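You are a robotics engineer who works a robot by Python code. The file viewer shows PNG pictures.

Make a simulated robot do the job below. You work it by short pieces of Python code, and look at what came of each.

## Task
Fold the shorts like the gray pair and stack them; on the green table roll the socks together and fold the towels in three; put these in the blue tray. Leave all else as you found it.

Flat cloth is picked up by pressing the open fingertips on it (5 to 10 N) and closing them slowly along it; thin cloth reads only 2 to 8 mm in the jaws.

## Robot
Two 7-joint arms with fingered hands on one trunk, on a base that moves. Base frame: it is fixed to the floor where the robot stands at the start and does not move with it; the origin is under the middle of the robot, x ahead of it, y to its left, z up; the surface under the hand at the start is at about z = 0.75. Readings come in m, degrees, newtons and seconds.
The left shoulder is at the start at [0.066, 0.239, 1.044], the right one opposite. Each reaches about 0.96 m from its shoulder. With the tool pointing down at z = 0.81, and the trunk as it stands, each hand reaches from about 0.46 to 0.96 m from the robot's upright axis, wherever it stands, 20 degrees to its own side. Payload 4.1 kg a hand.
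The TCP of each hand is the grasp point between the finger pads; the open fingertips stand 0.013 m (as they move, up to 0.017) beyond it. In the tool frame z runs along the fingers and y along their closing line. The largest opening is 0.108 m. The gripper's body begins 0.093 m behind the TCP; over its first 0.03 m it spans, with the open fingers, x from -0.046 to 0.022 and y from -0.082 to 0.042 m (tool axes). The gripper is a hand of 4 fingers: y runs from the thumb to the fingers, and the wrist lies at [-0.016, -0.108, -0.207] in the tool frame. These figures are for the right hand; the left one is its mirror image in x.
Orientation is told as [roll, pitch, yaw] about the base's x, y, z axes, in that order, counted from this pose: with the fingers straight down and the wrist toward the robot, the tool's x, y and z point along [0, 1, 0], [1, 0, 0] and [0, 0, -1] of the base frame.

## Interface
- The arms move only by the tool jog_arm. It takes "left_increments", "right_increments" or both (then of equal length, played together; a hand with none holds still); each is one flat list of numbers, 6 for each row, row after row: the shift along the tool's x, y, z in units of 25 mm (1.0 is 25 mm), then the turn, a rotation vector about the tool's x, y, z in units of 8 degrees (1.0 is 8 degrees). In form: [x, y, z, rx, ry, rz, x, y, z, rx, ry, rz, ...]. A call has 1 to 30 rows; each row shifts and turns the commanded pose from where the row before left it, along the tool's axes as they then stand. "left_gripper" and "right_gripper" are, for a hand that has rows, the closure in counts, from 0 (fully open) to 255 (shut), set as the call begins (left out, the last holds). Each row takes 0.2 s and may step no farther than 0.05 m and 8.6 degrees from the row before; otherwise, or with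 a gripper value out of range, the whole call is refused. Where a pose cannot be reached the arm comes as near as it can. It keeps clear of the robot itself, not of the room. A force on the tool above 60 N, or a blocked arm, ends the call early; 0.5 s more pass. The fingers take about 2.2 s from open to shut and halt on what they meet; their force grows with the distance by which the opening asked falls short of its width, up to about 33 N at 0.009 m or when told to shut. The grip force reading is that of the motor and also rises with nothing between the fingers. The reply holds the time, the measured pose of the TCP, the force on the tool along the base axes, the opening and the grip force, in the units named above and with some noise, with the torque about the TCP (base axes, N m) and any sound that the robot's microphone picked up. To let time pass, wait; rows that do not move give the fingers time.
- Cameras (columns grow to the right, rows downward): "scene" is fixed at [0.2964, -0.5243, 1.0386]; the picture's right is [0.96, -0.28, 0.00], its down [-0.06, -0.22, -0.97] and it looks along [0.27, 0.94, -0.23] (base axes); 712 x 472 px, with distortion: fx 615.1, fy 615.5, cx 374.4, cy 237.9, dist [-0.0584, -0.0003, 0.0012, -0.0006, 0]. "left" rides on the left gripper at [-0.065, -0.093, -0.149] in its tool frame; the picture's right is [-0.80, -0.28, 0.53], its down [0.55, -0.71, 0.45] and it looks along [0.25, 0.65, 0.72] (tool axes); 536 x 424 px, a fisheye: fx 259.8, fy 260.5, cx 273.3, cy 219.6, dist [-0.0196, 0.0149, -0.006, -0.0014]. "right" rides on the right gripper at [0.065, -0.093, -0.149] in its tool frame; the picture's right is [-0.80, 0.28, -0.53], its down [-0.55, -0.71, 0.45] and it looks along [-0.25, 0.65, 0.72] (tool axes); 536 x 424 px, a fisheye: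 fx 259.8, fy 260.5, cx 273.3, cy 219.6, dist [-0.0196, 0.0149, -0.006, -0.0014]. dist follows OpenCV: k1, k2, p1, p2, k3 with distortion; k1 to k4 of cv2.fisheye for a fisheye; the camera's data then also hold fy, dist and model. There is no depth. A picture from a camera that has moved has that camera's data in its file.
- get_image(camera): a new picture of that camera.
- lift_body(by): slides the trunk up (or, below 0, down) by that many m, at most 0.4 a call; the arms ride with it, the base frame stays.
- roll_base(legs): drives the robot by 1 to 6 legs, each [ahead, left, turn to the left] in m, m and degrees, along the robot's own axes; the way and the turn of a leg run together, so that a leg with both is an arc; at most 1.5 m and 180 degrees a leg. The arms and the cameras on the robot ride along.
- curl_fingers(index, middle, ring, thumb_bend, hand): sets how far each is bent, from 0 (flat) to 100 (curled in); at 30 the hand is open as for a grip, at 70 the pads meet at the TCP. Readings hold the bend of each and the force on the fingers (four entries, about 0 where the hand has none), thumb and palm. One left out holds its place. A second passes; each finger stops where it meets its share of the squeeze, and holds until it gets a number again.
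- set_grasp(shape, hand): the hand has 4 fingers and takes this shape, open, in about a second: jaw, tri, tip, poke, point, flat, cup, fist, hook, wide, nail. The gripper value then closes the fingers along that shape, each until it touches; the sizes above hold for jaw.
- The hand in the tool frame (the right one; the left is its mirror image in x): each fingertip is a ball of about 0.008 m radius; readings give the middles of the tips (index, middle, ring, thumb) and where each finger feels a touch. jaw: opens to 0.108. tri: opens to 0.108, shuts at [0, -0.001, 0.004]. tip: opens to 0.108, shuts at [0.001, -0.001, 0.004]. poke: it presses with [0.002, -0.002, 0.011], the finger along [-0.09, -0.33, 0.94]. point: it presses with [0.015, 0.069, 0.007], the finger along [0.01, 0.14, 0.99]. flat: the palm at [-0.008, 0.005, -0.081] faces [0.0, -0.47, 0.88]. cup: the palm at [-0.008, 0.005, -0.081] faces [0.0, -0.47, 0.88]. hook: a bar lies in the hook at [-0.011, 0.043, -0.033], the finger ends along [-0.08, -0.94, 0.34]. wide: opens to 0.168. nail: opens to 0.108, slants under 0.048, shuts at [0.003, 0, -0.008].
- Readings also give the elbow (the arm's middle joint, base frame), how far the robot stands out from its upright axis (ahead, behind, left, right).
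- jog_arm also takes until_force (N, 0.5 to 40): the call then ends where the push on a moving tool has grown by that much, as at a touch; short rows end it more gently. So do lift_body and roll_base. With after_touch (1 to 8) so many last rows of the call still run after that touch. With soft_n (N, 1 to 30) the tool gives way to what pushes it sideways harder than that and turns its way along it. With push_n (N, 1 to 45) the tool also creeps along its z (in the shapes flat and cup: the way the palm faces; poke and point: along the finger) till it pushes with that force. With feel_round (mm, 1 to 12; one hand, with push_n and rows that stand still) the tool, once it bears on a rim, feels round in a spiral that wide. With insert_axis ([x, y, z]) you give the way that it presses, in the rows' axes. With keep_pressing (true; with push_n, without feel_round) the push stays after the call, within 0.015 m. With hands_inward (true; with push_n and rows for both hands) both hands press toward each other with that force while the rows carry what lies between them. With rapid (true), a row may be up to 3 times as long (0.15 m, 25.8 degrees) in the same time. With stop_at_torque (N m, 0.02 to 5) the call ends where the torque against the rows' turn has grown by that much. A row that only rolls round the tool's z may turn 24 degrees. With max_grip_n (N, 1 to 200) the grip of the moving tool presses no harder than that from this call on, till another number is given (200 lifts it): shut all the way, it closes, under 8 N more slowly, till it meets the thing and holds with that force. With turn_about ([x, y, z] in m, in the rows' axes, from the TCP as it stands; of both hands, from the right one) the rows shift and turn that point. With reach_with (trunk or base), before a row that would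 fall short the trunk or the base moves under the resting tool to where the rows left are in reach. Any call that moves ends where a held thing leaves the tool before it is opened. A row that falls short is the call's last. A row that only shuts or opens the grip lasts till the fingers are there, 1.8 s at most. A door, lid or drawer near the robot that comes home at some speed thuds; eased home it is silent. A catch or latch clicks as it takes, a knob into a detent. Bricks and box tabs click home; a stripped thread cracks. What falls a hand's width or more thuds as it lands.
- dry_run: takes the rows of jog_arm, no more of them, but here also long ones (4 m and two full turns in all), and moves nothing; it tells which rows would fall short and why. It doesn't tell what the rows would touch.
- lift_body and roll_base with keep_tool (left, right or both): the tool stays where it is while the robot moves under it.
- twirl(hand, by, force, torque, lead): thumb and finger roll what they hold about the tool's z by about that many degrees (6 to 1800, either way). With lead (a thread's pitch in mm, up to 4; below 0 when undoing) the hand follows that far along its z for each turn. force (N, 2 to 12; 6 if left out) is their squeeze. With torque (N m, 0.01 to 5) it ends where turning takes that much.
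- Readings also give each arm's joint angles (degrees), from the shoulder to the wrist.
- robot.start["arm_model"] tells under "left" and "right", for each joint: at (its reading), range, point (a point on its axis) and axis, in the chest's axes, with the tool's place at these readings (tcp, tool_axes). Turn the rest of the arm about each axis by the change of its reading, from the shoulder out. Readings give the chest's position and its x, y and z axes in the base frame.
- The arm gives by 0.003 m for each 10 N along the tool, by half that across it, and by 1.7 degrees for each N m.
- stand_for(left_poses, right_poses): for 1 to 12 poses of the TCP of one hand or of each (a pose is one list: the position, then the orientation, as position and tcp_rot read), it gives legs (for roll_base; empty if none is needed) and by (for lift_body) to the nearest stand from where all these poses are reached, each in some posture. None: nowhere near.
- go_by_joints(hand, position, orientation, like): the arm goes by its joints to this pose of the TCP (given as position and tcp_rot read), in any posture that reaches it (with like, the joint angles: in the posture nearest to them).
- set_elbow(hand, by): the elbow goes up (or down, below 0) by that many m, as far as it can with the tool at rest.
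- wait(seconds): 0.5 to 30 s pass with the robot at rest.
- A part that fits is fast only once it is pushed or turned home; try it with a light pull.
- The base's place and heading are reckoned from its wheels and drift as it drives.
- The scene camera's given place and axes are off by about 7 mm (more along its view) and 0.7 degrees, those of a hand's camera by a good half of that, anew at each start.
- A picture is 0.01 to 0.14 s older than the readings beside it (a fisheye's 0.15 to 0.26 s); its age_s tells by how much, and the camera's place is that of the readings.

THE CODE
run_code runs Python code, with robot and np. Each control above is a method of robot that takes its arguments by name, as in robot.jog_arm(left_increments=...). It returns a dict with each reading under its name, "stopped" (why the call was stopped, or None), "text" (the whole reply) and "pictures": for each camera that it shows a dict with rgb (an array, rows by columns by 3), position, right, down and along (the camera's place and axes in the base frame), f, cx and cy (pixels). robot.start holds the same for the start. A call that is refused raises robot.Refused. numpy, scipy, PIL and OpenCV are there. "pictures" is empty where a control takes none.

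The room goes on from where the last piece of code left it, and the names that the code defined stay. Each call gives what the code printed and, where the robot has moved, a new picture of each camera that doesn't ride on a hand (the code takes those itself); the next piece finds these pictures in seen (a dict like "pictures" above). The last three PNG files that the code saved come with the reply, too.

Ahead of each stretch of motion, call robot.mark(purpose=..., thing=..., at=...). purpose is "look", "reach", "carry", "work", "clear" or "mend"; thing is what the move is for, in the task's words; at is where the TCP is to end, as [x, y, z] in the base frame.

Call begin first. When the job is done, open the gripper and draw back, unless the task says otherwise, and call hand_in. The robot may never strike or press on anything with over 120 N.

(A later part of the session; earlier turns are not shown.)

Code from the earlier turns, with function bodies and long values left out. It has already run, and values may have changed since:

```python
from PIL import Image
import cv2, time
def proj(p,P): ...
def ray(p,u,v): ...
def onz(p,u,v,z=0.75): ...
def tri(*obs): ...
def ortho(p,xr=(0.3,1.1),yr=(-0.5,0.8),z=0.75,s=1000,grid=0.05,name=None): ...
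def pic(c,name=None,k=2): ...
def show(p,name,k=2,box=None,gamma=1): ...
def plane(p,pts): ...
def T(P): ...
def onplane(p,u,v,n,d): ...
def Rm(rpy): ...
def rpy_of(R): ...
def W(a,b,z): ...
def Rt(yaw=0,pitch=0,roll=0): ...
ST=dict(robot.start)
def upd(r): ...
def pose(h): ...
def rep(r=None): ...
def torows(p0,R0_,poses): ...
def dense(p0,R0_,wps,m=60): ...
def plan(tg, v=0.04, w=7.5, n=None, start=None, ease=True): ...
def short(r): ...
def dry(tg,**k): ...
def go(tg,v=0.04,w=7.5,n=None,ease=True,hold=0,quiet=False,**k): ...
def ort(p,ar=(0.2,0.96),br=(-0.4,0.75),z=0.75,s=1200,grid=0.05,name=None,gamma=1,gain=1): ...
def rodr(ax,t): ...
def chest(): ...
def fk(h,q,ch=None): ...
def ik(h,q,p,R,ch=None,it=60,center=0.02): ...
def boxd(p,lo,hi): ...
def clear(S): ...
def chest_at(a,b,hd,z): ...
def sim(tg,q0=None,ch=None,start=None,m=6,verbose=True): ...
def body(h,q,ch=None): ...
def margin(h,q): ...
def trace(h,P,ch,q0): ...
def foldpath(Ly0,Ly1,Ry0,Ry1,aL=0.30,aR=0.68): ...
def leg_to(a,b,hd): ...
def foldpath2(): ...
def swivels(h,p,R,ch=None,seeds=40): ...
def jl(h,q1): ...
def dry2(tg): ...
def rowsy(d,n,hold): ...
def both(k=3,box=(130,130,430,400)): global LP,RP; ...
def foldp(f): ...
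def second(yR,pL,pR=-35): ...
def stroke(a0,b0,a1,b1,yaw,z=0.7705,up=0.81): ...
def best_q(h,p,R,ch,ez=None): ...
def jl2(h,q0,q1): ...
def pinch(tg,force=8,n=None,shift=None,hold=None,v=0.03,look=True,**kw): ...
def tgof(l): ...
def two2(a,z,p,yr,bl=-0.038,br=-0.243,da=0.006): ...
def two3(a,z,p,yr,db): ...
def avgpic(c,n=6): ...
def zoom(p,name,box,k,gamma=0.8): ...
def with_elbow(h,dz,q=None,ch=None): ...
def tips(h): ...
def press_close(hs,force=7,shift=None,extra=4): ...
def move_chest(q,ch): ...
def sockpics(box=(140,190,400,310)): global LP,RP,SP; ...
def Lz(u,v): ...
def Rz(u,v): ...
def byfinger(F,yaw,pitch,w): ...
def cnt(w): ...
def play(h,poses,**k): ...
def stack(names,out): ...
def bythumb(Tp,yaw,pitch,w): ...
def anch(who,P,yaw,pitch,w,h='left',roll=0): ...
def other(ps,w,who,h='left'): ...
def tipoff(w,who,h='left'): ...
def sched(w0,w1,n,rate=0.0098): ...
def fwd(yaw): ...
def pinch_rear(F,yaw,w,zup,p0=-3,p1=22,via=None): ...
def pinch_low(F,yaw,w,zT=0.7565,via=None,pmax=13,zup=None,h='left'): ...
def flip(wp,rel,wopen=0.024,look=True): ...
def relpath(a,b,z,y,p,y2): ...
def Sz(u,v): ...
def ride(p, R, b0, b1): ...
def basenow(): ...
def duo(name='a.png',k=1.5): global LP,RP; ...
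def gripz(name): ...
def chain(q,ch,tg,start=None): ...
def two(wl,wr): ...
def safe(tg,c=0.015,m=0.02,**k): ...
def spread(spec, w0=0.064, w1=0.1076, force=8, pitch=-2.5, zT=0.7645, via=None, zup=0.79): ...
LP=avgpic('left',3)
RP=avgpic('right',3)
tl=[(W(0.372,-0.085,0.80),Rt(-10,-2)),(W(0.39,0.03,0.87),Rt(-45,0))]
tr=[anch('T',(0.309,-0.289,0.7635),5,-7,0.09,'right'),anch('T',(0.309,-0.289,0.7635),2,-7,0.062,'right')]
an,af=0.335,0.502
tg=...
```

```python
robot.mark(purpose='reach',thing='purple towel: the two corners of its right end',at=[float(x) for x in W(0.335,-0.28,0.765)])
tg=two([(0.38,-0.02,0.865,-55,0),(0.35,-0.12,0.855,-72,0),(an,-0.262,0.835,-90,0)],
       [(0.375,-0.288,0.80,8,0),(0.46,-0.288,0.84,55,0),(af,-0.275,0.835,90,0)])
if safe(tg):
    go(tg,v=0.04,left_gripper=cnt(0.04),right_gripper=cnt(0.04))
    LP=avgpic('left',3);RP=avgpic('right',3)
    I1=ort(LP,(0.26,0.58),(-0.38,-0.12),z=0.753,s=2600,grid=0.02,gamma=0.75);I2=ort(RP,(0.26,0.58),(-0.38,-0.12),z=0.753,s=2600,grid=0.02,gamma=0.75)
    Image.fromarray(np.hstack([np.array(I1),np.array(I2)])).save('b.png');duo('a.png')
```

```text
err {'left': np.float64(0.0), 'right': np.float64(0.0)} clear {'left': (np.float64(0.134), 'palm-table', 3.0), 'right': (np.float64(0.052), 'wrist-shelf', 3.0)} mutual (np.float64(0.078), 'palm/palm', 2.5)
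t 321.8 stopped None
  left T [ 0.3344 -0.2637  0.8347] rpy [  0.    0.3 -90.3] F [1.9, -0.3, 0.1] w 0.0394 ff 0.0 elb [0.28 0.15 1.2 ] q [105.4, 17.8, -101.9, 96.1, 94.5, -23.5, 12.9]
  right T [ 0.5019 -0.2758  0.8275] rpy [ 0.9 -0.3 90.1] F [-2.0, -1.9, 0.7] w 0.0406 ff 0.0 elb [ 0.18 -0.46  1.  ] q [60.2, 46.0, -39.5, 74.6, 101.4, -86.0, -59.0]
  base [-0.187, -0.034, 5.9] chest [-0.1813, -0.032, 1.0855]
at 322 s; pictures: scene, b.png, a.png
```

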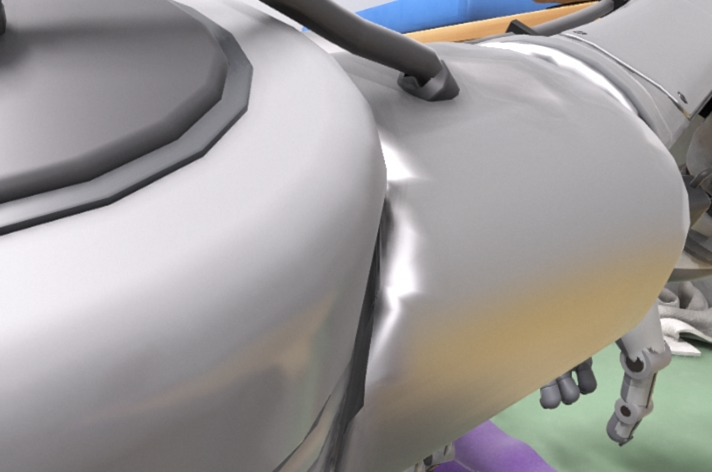

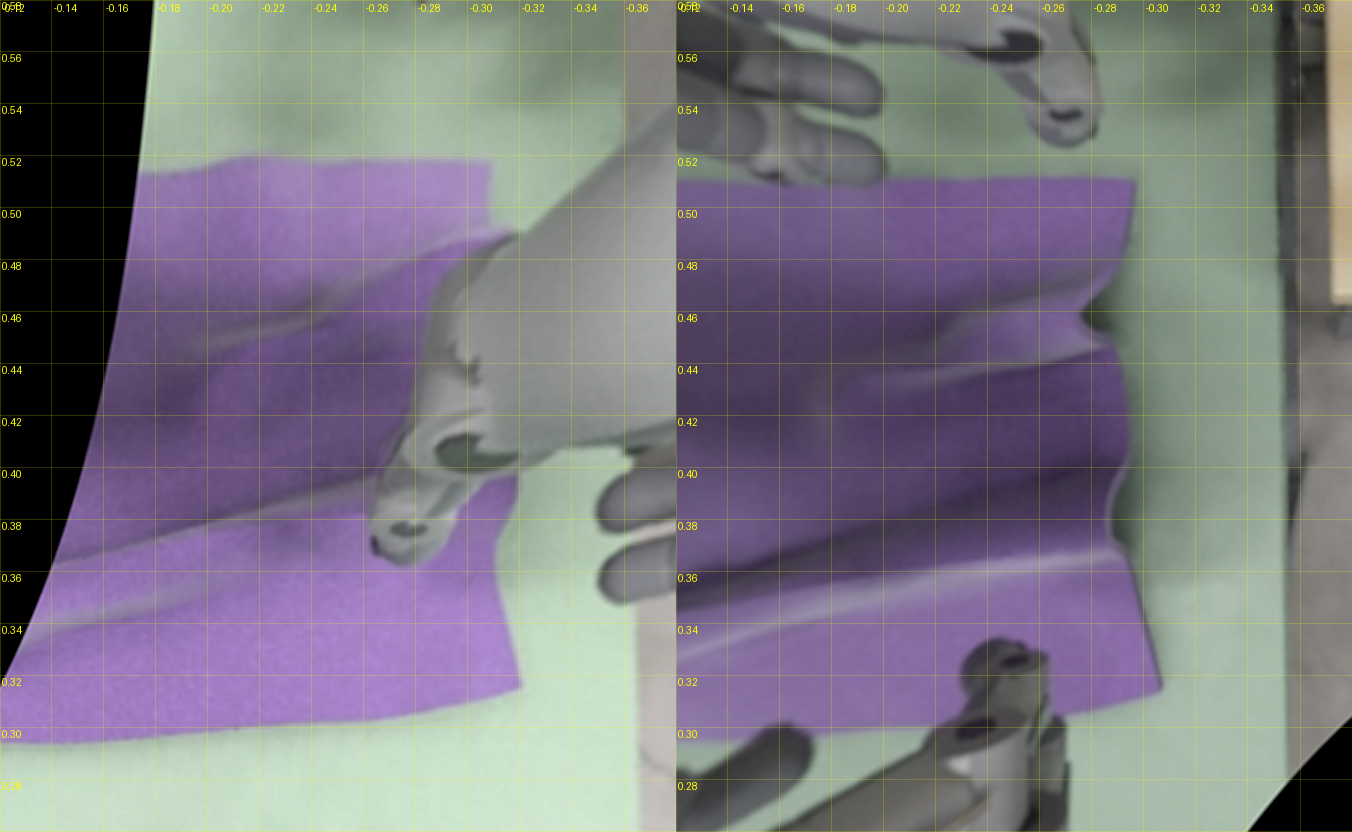

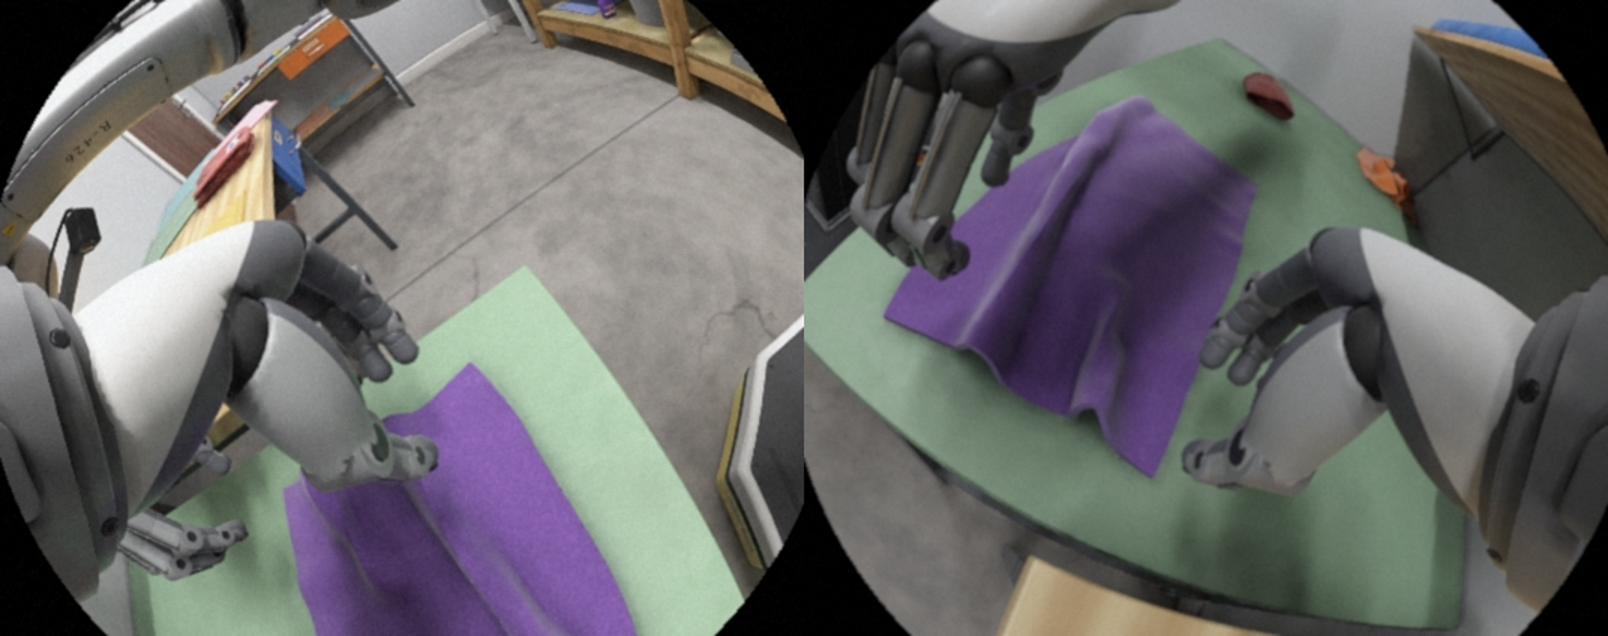

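```python
def press_close2(hs,force=11,shift=None):
    r=robot.jog_arm(**{h+'_increments':[0.]*6*3 for h in hs},push_n=force);upd(r)
    print('pressed',{h:(np.round(tips(h)[:,2],4).tolist(),ST[h+'_wrist_force']) for h in hs},r['stopped'])
    w=max(ST[h+'_gripper_width'] for h in hs);k=max(1,int(np.ceil(w/0.0098)))
    rows={h+'_increments':rowsy((shift or {}).get(h,0),k,3) for h in hs}
    r=robot.jog_arm(**rows,**{h+'_gripper':255 for h in hs},push_n=force);upd(r)
    for i in range(2):
        op=[h for h in hs if ST[h+'_finger_force']<15]
        if not op:break
        upd(robot.jog_arm(**{h+'_increments':[0.]*6*2 for h in op}))
    print('closed',{h:(np.round(tips(h),4).tolist(),ST[h+'_wrist_force'],ST[h+'_gripper_width']) for h in hs})
w=0.045
tg=two([(0.332,-0.270,0.79,-90,-0.8),(0.332,-0.270,0.765,-90,-0.8)],[(0.493,-0.260,0.79,90,-0.8),(0.493,-0.260,0.765,90,-0.8)])
if safe(tg):
    go(tg,v=0.025,quiet=True,left_gripper=cnt(w),right_gripper=cnt(w))
    press_close2(['left','right'],11)
    duo('a.png');gripz('b.png')
    robot.mark(purpose='work',thing='purple towel: lift it smooth, then lay it down with the first third folded over',at=[float(x) for x in W(0.29,-0.27,1.13)])
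    go(two([(0.330,-0.270,0.81,-90,-0.8)],[(0.493,-0.260,0.81,90,-0.8)]),v=0.015)
    duo('a.png');gripz('c.png');stack(['b.png','c.png'],'b.png')
```

```text
err {'left': np.float64(0.0), 'right': np.float64(0.0)} clear {'left': (np.float64(0.064), 'palm-table', 2.0), 'right': (np.float64(0.057), 'wrist-shelf', 0.0)} mutual (np.float64(0.063), 'palm/cam', 1.0)
pressed {'left': ([0.7617, 0.7618, 0.764, 0.7618], [0.5, 1.0, 11.0]), 'right': ([0.7613, 0.7617, 0.765, 0.7614], [0.0, -1.6, 10.7])} None
closed {'left': ([[0.3233, -0.267, 0.7609], [0.3429, -0.2716, 0.7616], [0.3605, -0.2706, 0.7645], [0.3326, -0.2506, 0.7624]], [0.6, 0.5, 9.5], 0.0027), 'right': ([[0.483, -0.2565, 0.7603], [0.5066, -0.2587, 0.7617], [0.5216, -0.2607, 0.7655], [0.4928, -0.2714, 0.7623]], [1.9, -3.8, 9.7], 0.0)}
t 329.4 stopped None
  left T [ 0.3293 -0.2695  0.8055] rpy [ -0.1  -0.7 -89.8] F [0.8, -1.4, -0.6] w 0.0 ff 33.1 elb [0.28 0.14 1.18] q [104.1, 15.7, -105.7, 95.8, 87.1, -18.9, 19.8]
  right T [ 0.4928 -0.2594  0.8053] rpy [ 0.  -1.  90.1] F [-0.2, -2.7, -0.4] w 0.0 ff 32.7 elb [ 0.18 -0.47  0.98] q [56.9, 45.4, -38.9, 78.8, 99.4, -83.1, -57.5]
  base [-0.187, -0.034, 5.9] chest [-0.1812, -0.032, 1.0848]
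at 330 s; pictures: scene, a.png, c.png, b.png
```

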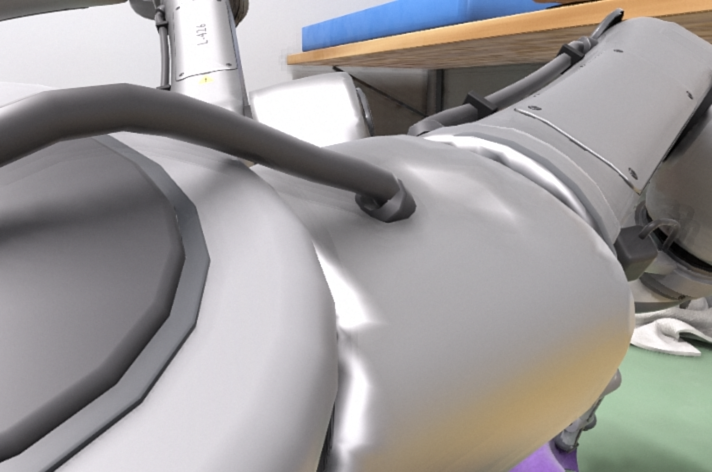

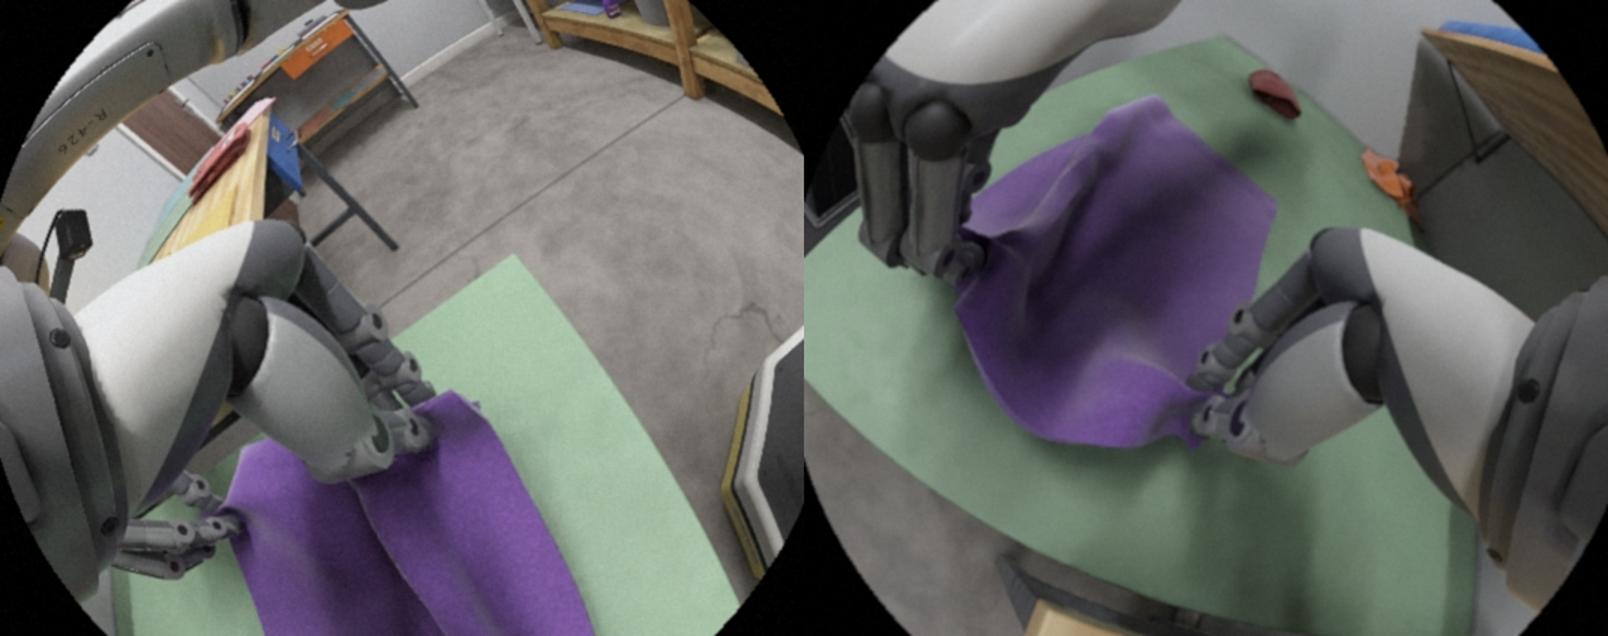

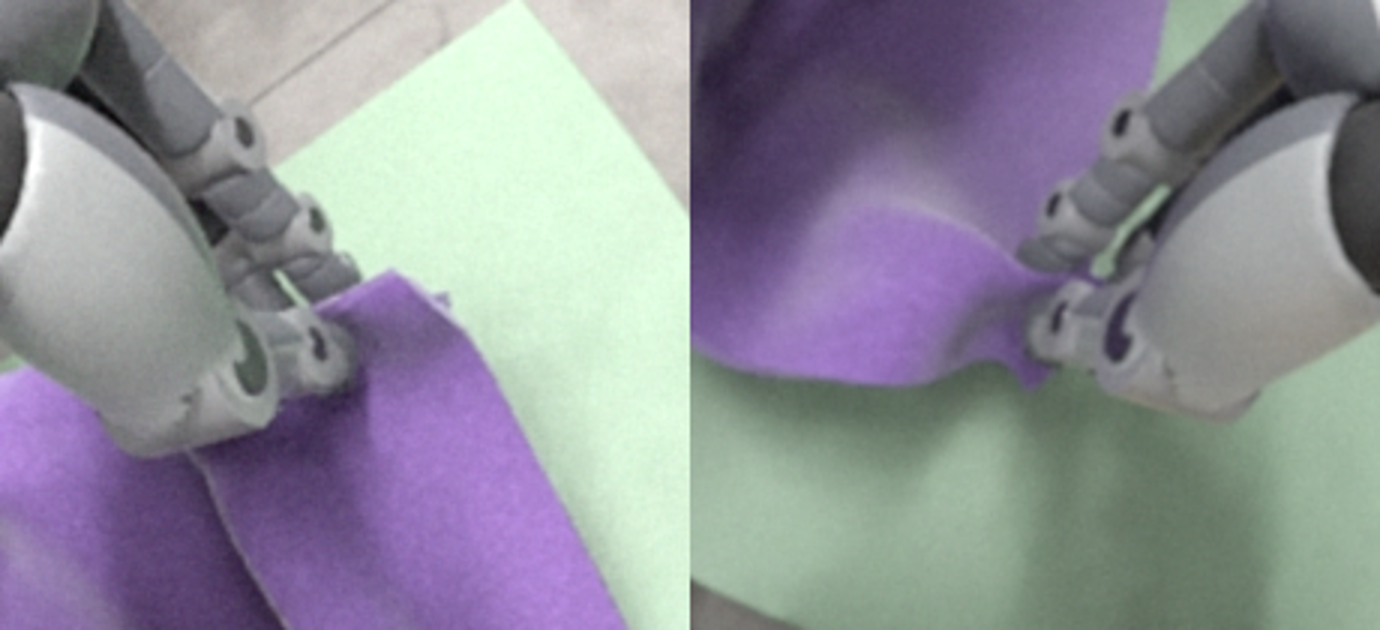

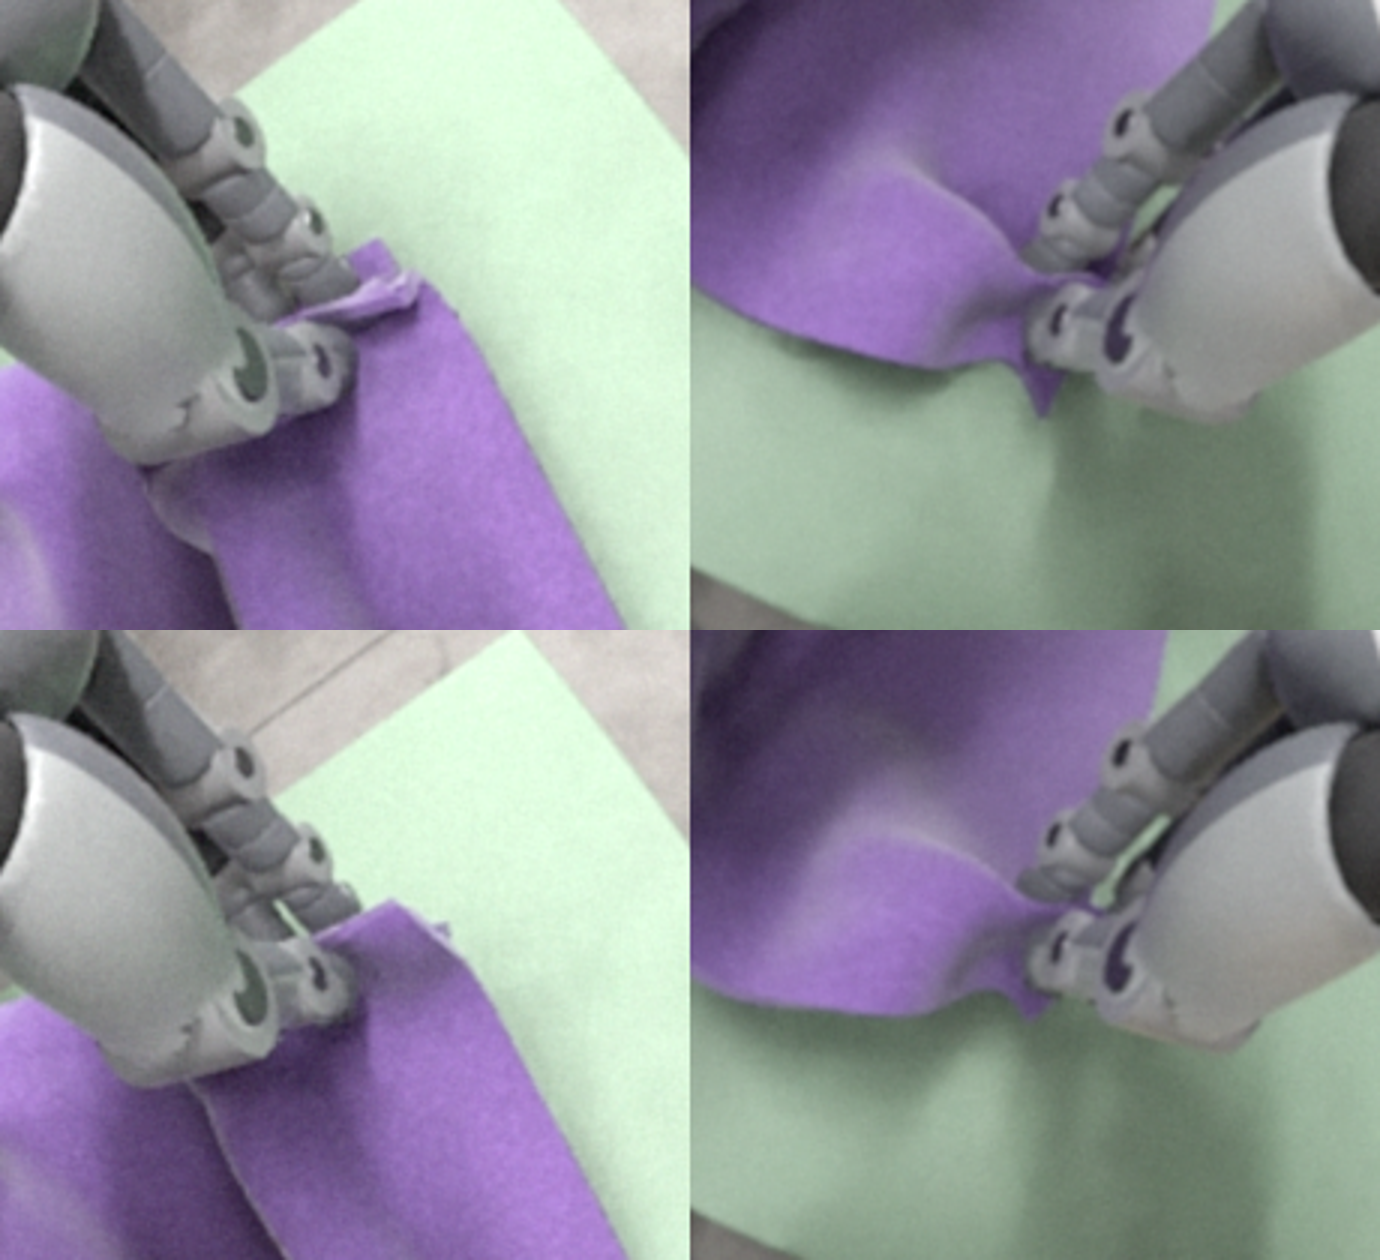

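```python
def inl(b,z,an,af,lean=0,pl=0,pr=0,db=0):
    return (W(an,b,z),Rt(-90,pl,lean)),(W(af,b+db,z),Rt(90,pr,-lean))
def inline(pts):
    x=[inl(*p) for p in pts];return {'left':[a for a,b in x],'right':[b for a,b in x]}
tg=inline([(-0.25,0.90,0.305,0.492,4),(-0.26,1.05,0.292,0.487,8),(-0.295,1.145,0.292,0.487,8)])
if safe(tg,verbose=2):
    go(tg,v=0.03)
    time.sleep(0.8)
    duo('a.png')
```

```text
0 {'left': ([103, 16, -105, 96, 86, -20, 20], [0.29, 0.14, 1.17]), 'right': ([57, 46, -39, 79, 100, -83, -58], [0.18, -0.47, 0.98])}
1 {'left': ([107, 24, -96, 107, 81, -30, 26], [0.28, 0.18, 1.22]), 'right': ([64, 50, -40, 85, 103, -83, -51], [0.18, -0.48, 1.03])}
2 {'left': ([116, 28, -81, 106, 96, -44, 19], [0.26, 0.19, 1.29]), 'right': ([77, 56, -39, 84, 110, -89, -47], [0.18, -0.49, 1.12])}
3 {'left': ([119, 23, -69, 91, 105, -58, 11], [0.24, 0.15, 1.3]), 'right': ([88, 57, -42, 72, 116, -97, -51], [0.18, -0.48, 1.19])}
err {'left': np.float64(0.0), 'right': np.float64(0.0)} clear {'left': (np.float64(0.106), 'palm-table', 0.0), 'right': (np.float64(0.046), 'wrist-shelf', 1.0)} mutual (np.float64(0.041), 'palm/fore', 3.0)
t 336.7 stopped None
  left T [ 0.2913 -0.2937  1.1447] rpy [  8.1  -0.1 -90.1] F [1.4, -1.1, -0.7] w 0.0 ff 33.2 elb [0.21 0.16 1.35] q [127.3, 25.1, -79.9, 91.4, 115.4, -48.3, 6.9]
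  right T [ 0.4863 -0.294   1.1458] rpy [-7.7  0.2 89.9] F [-0.8, -2.2, -0.8] w 0.0 ff 32.5 elb [ 0.19 -0.47  1.16] q [84.3, 54.0, -30.9, 72.9, 109.6, -102.8, -47.5]
  base [-0.187, -0.034, 6.0] chest [-0.1815, -0.032, 1.0849]
at 338 s; pictures: scene, a.png
```

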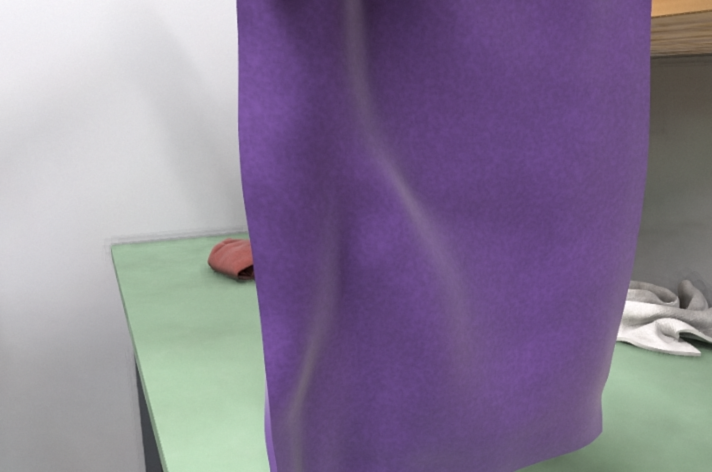

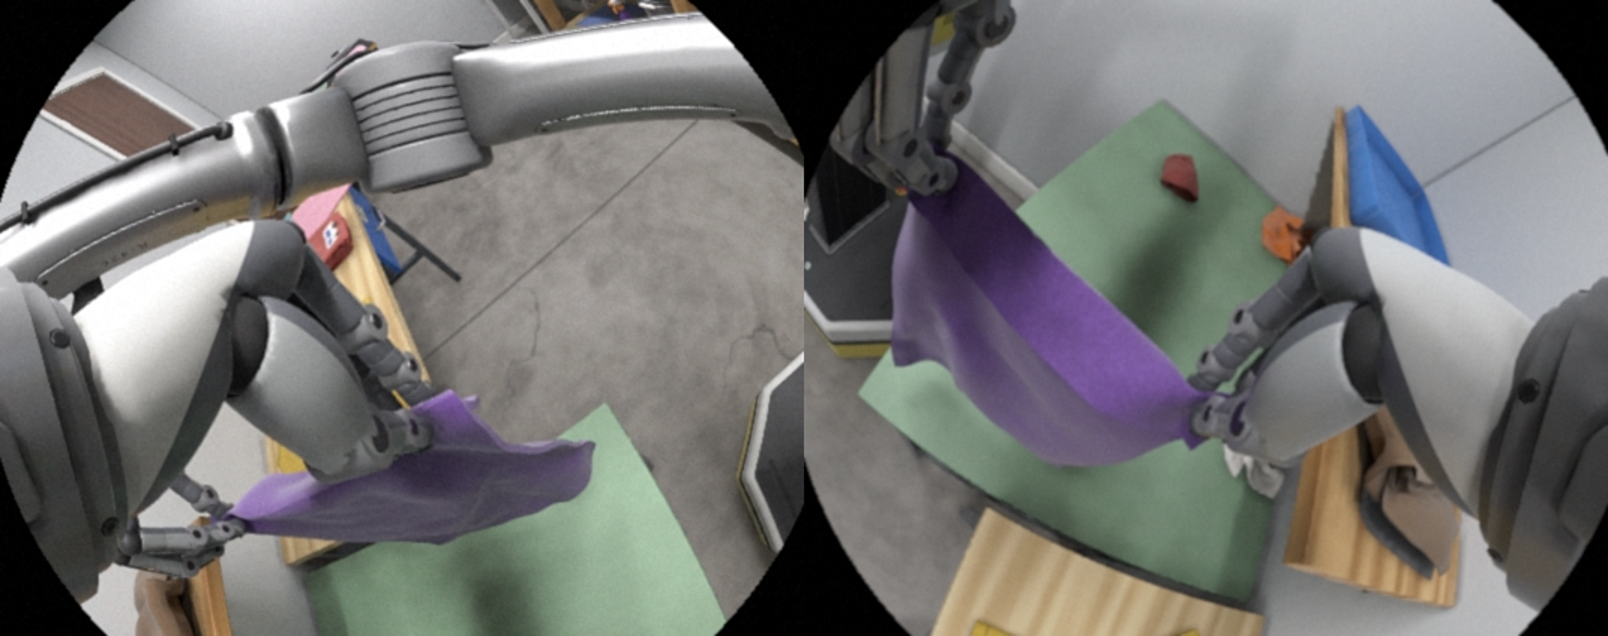

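```python
SP=pic('scene');LP=avgpic('left',3);RP=avgpic('right',3)
X,e=tri((SP,602,432),(LP,440/1.5,543/1.5));print('far bottom',np.round(T(X),3),e)
X2,e=tri((LP,590/1.5,443/1.5),(RP,90/1.5,364/1.5));print('near bottom',np.round(T(X2),3),e,np.linalg.norm(X-X2))
zoom(LP,'a.png',(130,230,420,390),4,0.7);zoom(RP,'b.png',(40,90,310,330),4,0.7)
```

```text
far bottom [ 0.519 -0.292  0.816] [array([ 9.1, -5.6]), array([3.5, 0.1])]
near bottom [ 0.279 -0.308  0.83 ] [array([-0.6,  2.4]), array([-2.3,  0.2])] 0.24044246093938323
at 341 s; pictures: a.png, b.png
```

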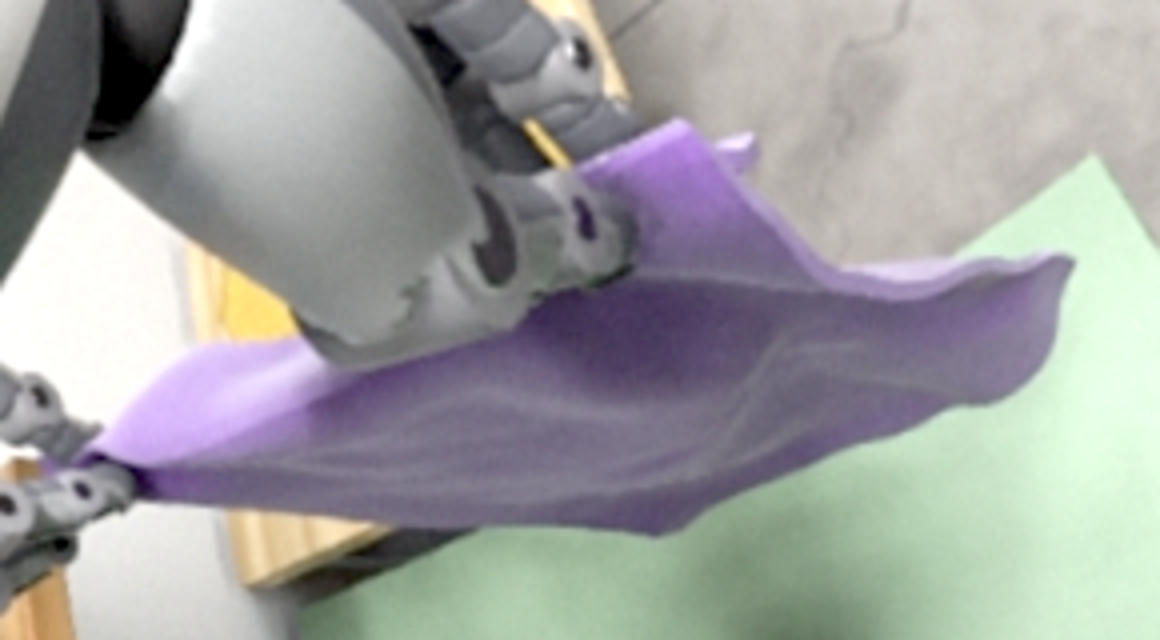

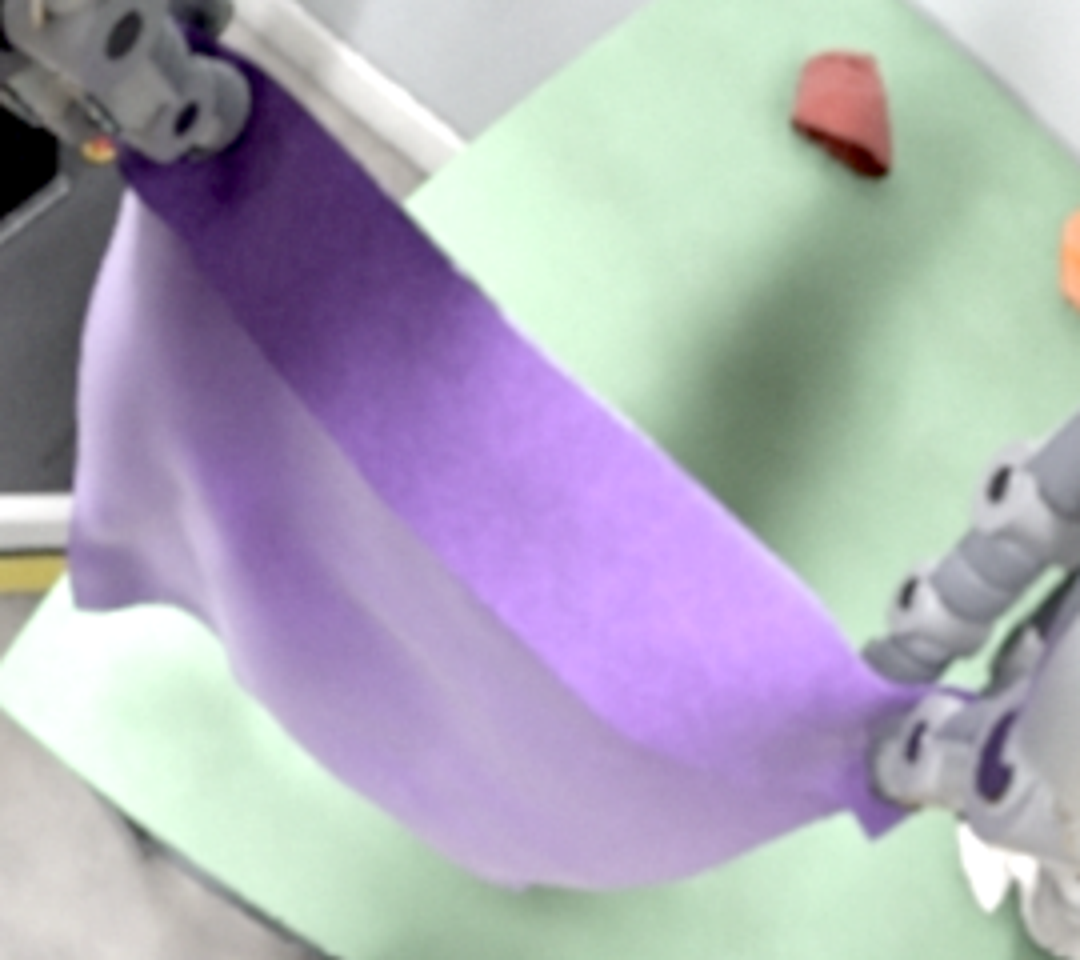

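```python
robot.mark(purpose='work',thing='purple towel: lay it down and fold the first third over',at=[float(x) for x in W(0.29,-0.10,0.772)])
tg=inline([(-0.305,1.11,0.292,0.489,8),(-0.29,1.075,0.292,0.489,8),(-0.18,0.98,0.292,0.489,6),(-0.095,0.895,0.292,0.489,3),(-0.042,0.84,0.292,0.489,1)])
if safe(tg,verbose=2):
    go(tg,v=0.022)
    duo('a.png')
    I1=ort(LP,(0.22,0.58),(-0.38,0.04),z=0.756,s=1800,grid=0.02,gamma=0.75);I2=ort(RP,(0.22,0.58),(-0.38,0.04),z=0.756,s=1800,grid=0.02,gamma=0.75)
    Image.fromarray(np.hstack([np.array(I1),np.array(I2)])).save('b.png')
```

```text
0 {'left': ([126, 25, -79, 92, 114, -49, 8], [0.22, 0.15, 1.35]), 'right': ([85, 55, -33, 73, 111, -102, -48], [0.19, -0.47, 1.17])}
1 {'left': ([120, 22, -75, 93, 104, -51, 12], [0.24, 0.14, 1.3]), 'right': ([84, 58, -40, 74, 114, -96, -52], [0.18, -0.49, 1.16])}
2 {'left': ([114, 24, -74, 99, 97, -52, 16], [0.26, 0.16, 1.27]), 'right': ([81, 59, -44, 79, 115, -90, -52], [0.17, -0.5, 1.15])}
3 {'left': ([101, 37, -79, 119, 84, -47, 22], [0.28, 0.27, 1.21]), 'right': ([77, 52, -50, 89, 109, -77, -42], [0.2, -0.47, 1.1])}
4 {'left': ([88, 46, -82, 128, 76, -44, 19], [0.28, 0.35, 1.15]), 'right': ([74, 42, -55, 88, 102, -70, -38], [0.23, -0.42, 1.06])}
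5 {'left': ([80, 52, -83, 130, 74, -43, 13], [0.26, 0.4, 1.11]), 'right': ([72, 34, -58, 84, 98, -67, -36], [0.24, -0.38, 1.03])}
err {'left': np.float64(0.0), 'right': np.float64(0.0)} clear {'left': (np.float64(0.139), 'palm-table', 5.0), 'right': (np.float64(0.046), 'wrist-shelf', 3.8)} mutual (np.float64(0.037), 'fing/fore', 0.0)
t 346.3 stopped None
  left T [ 0.2928 -0.043   0.8403] rpy [  1.    0.3 -90. ] F [0.8, -1.0, -0.3] w 0.0 ff 33.1 elb [0.26 0.36 1.22] q [101.9, 49.7, -110.7, 129.8, 66.5, -20.6, 26.2]
  right T [ 0.4905 -0.0427  0.8398] rpy [-1.4 -0.2 90. ] F [0.3, -3.0, 0.3] w 0.0 ff 33.2 elb [ 0.23 -0.36  0.99] q [65.9, 30.3, -47.1, 84.8, 89.2, -75.3, -35.7]
  base [-0.187, -0.034, 6.0] chest [-0.1815, -0.0302, 1.085]
at 346 s; pictures: scene, a.png, b.png
```

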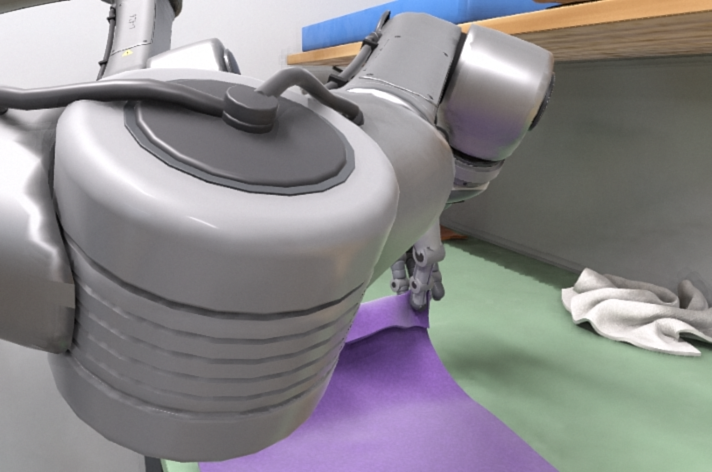

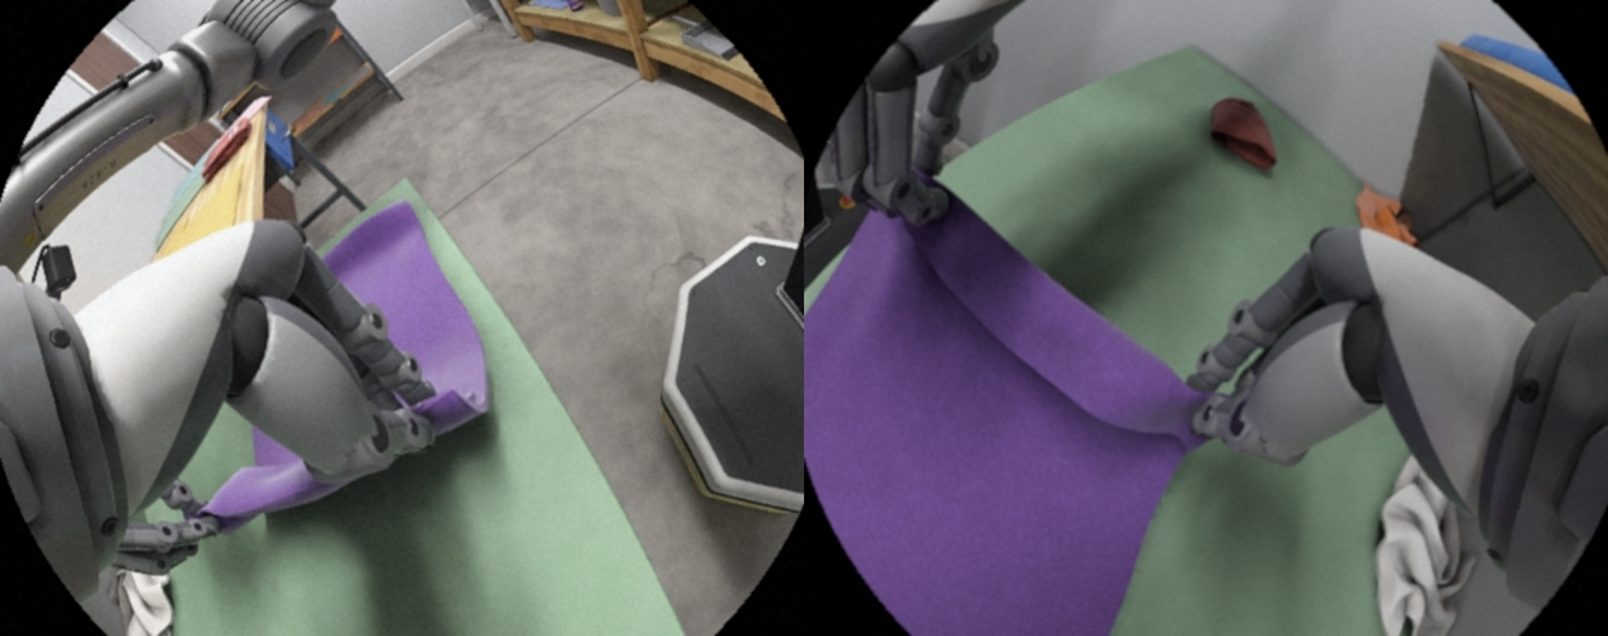

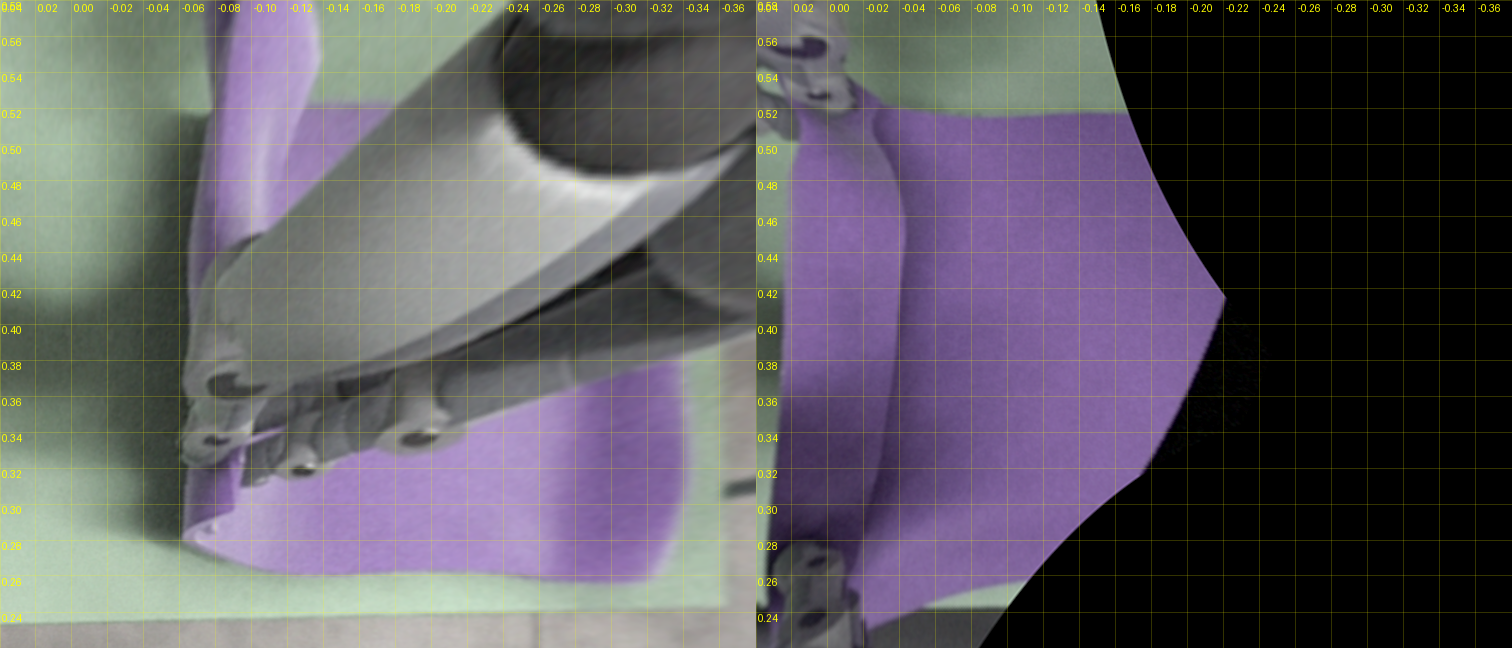

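```python
LP=avgpic('left',5)
zoom(LP,'a.png',(190,100,350,290),6,0.9)
```

```text
at 346 s; pictures: a.png
```

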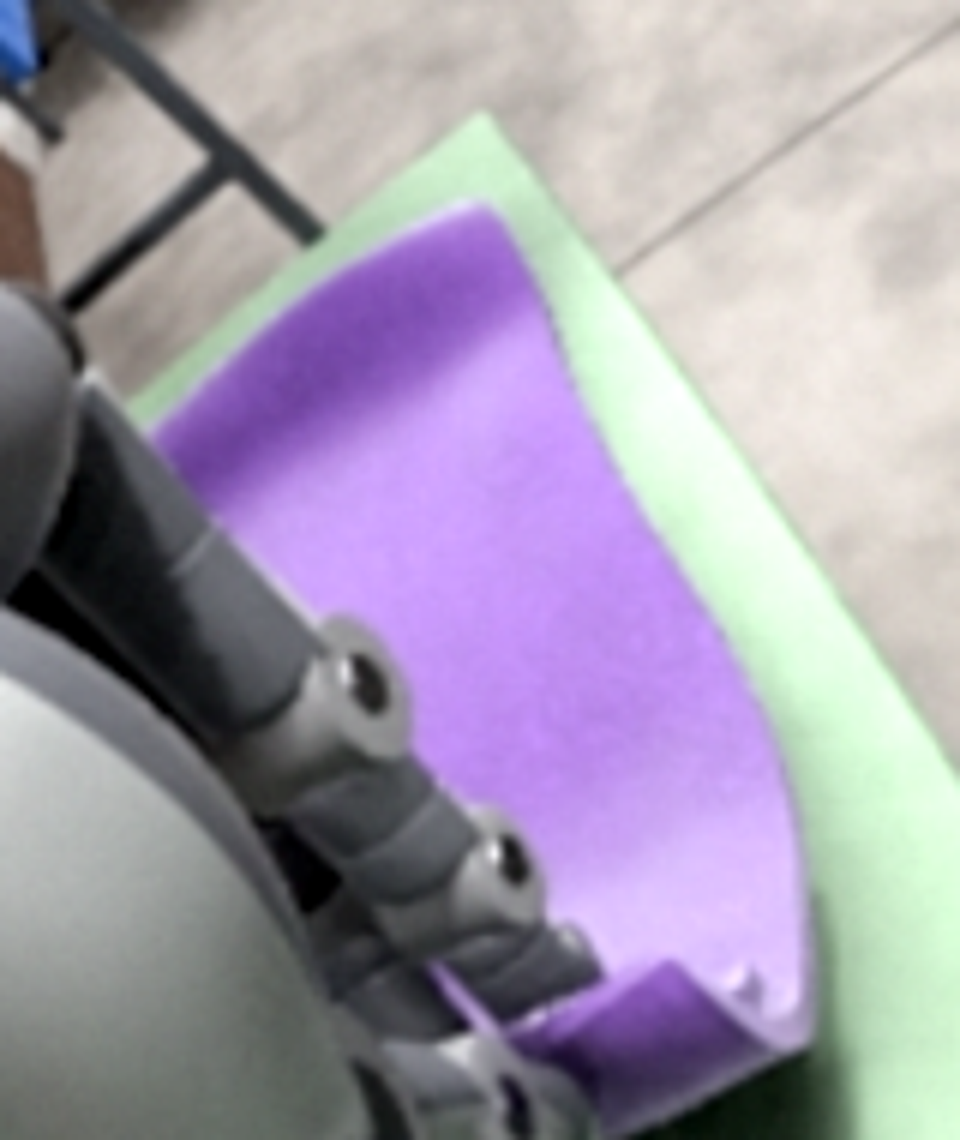

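```python
tg=inline([(0.012,0.835,0.294,0.491,1)])
if safe(tg):
    go(tg,v=0.018)
    LP=avgpic('left',4);zoom(LP,'a.png',(190,80,350,290),5,0.9)
    ort(LP,(0.22,0.58),(-0.38,0.04),z=0.756,s=2200,grid=0.02,gamma=0.75,name='b.png')
```

```text
err {'left': np.float64(0.0), 'right': np.float64(0.0)} clear {'left': (np.float64(0.134), 'palm-table', 1.0), 'right': (np.float64(0.053), 'wrist-shelf', 0.5)} mutual (np.float64(0.092), 'palm/cam', 0.0)
t 347.9 stopped None
  left T [0.2941 0.0127 0.8352] rpy [  0.8  -0.3 -90. ] F [1.2, -1.6, -1.1] w 0.0 ff 33.3 elb [0.23 0.4  1.23] q [102.8, 57.0, -115.6, 133.0, 70.0, -16.9, 17.9]
  right T [0.4913 0.0122 0.8353] rpy [-1.   0.1 90.1] F [-0.4, -3.0, 0.3] w 0.0 ff 33.2 elb [ 0.25 -0.32  0.99] q [68.2, 24.3, -49.0, 80.9, 86.7, -74.0, -33.3]
  base [-0.187, -0.034, 5.9] chest [-0.1815, -0.0297, 1.085]
at 348 s; pictures: scene, a.png, b.png
```

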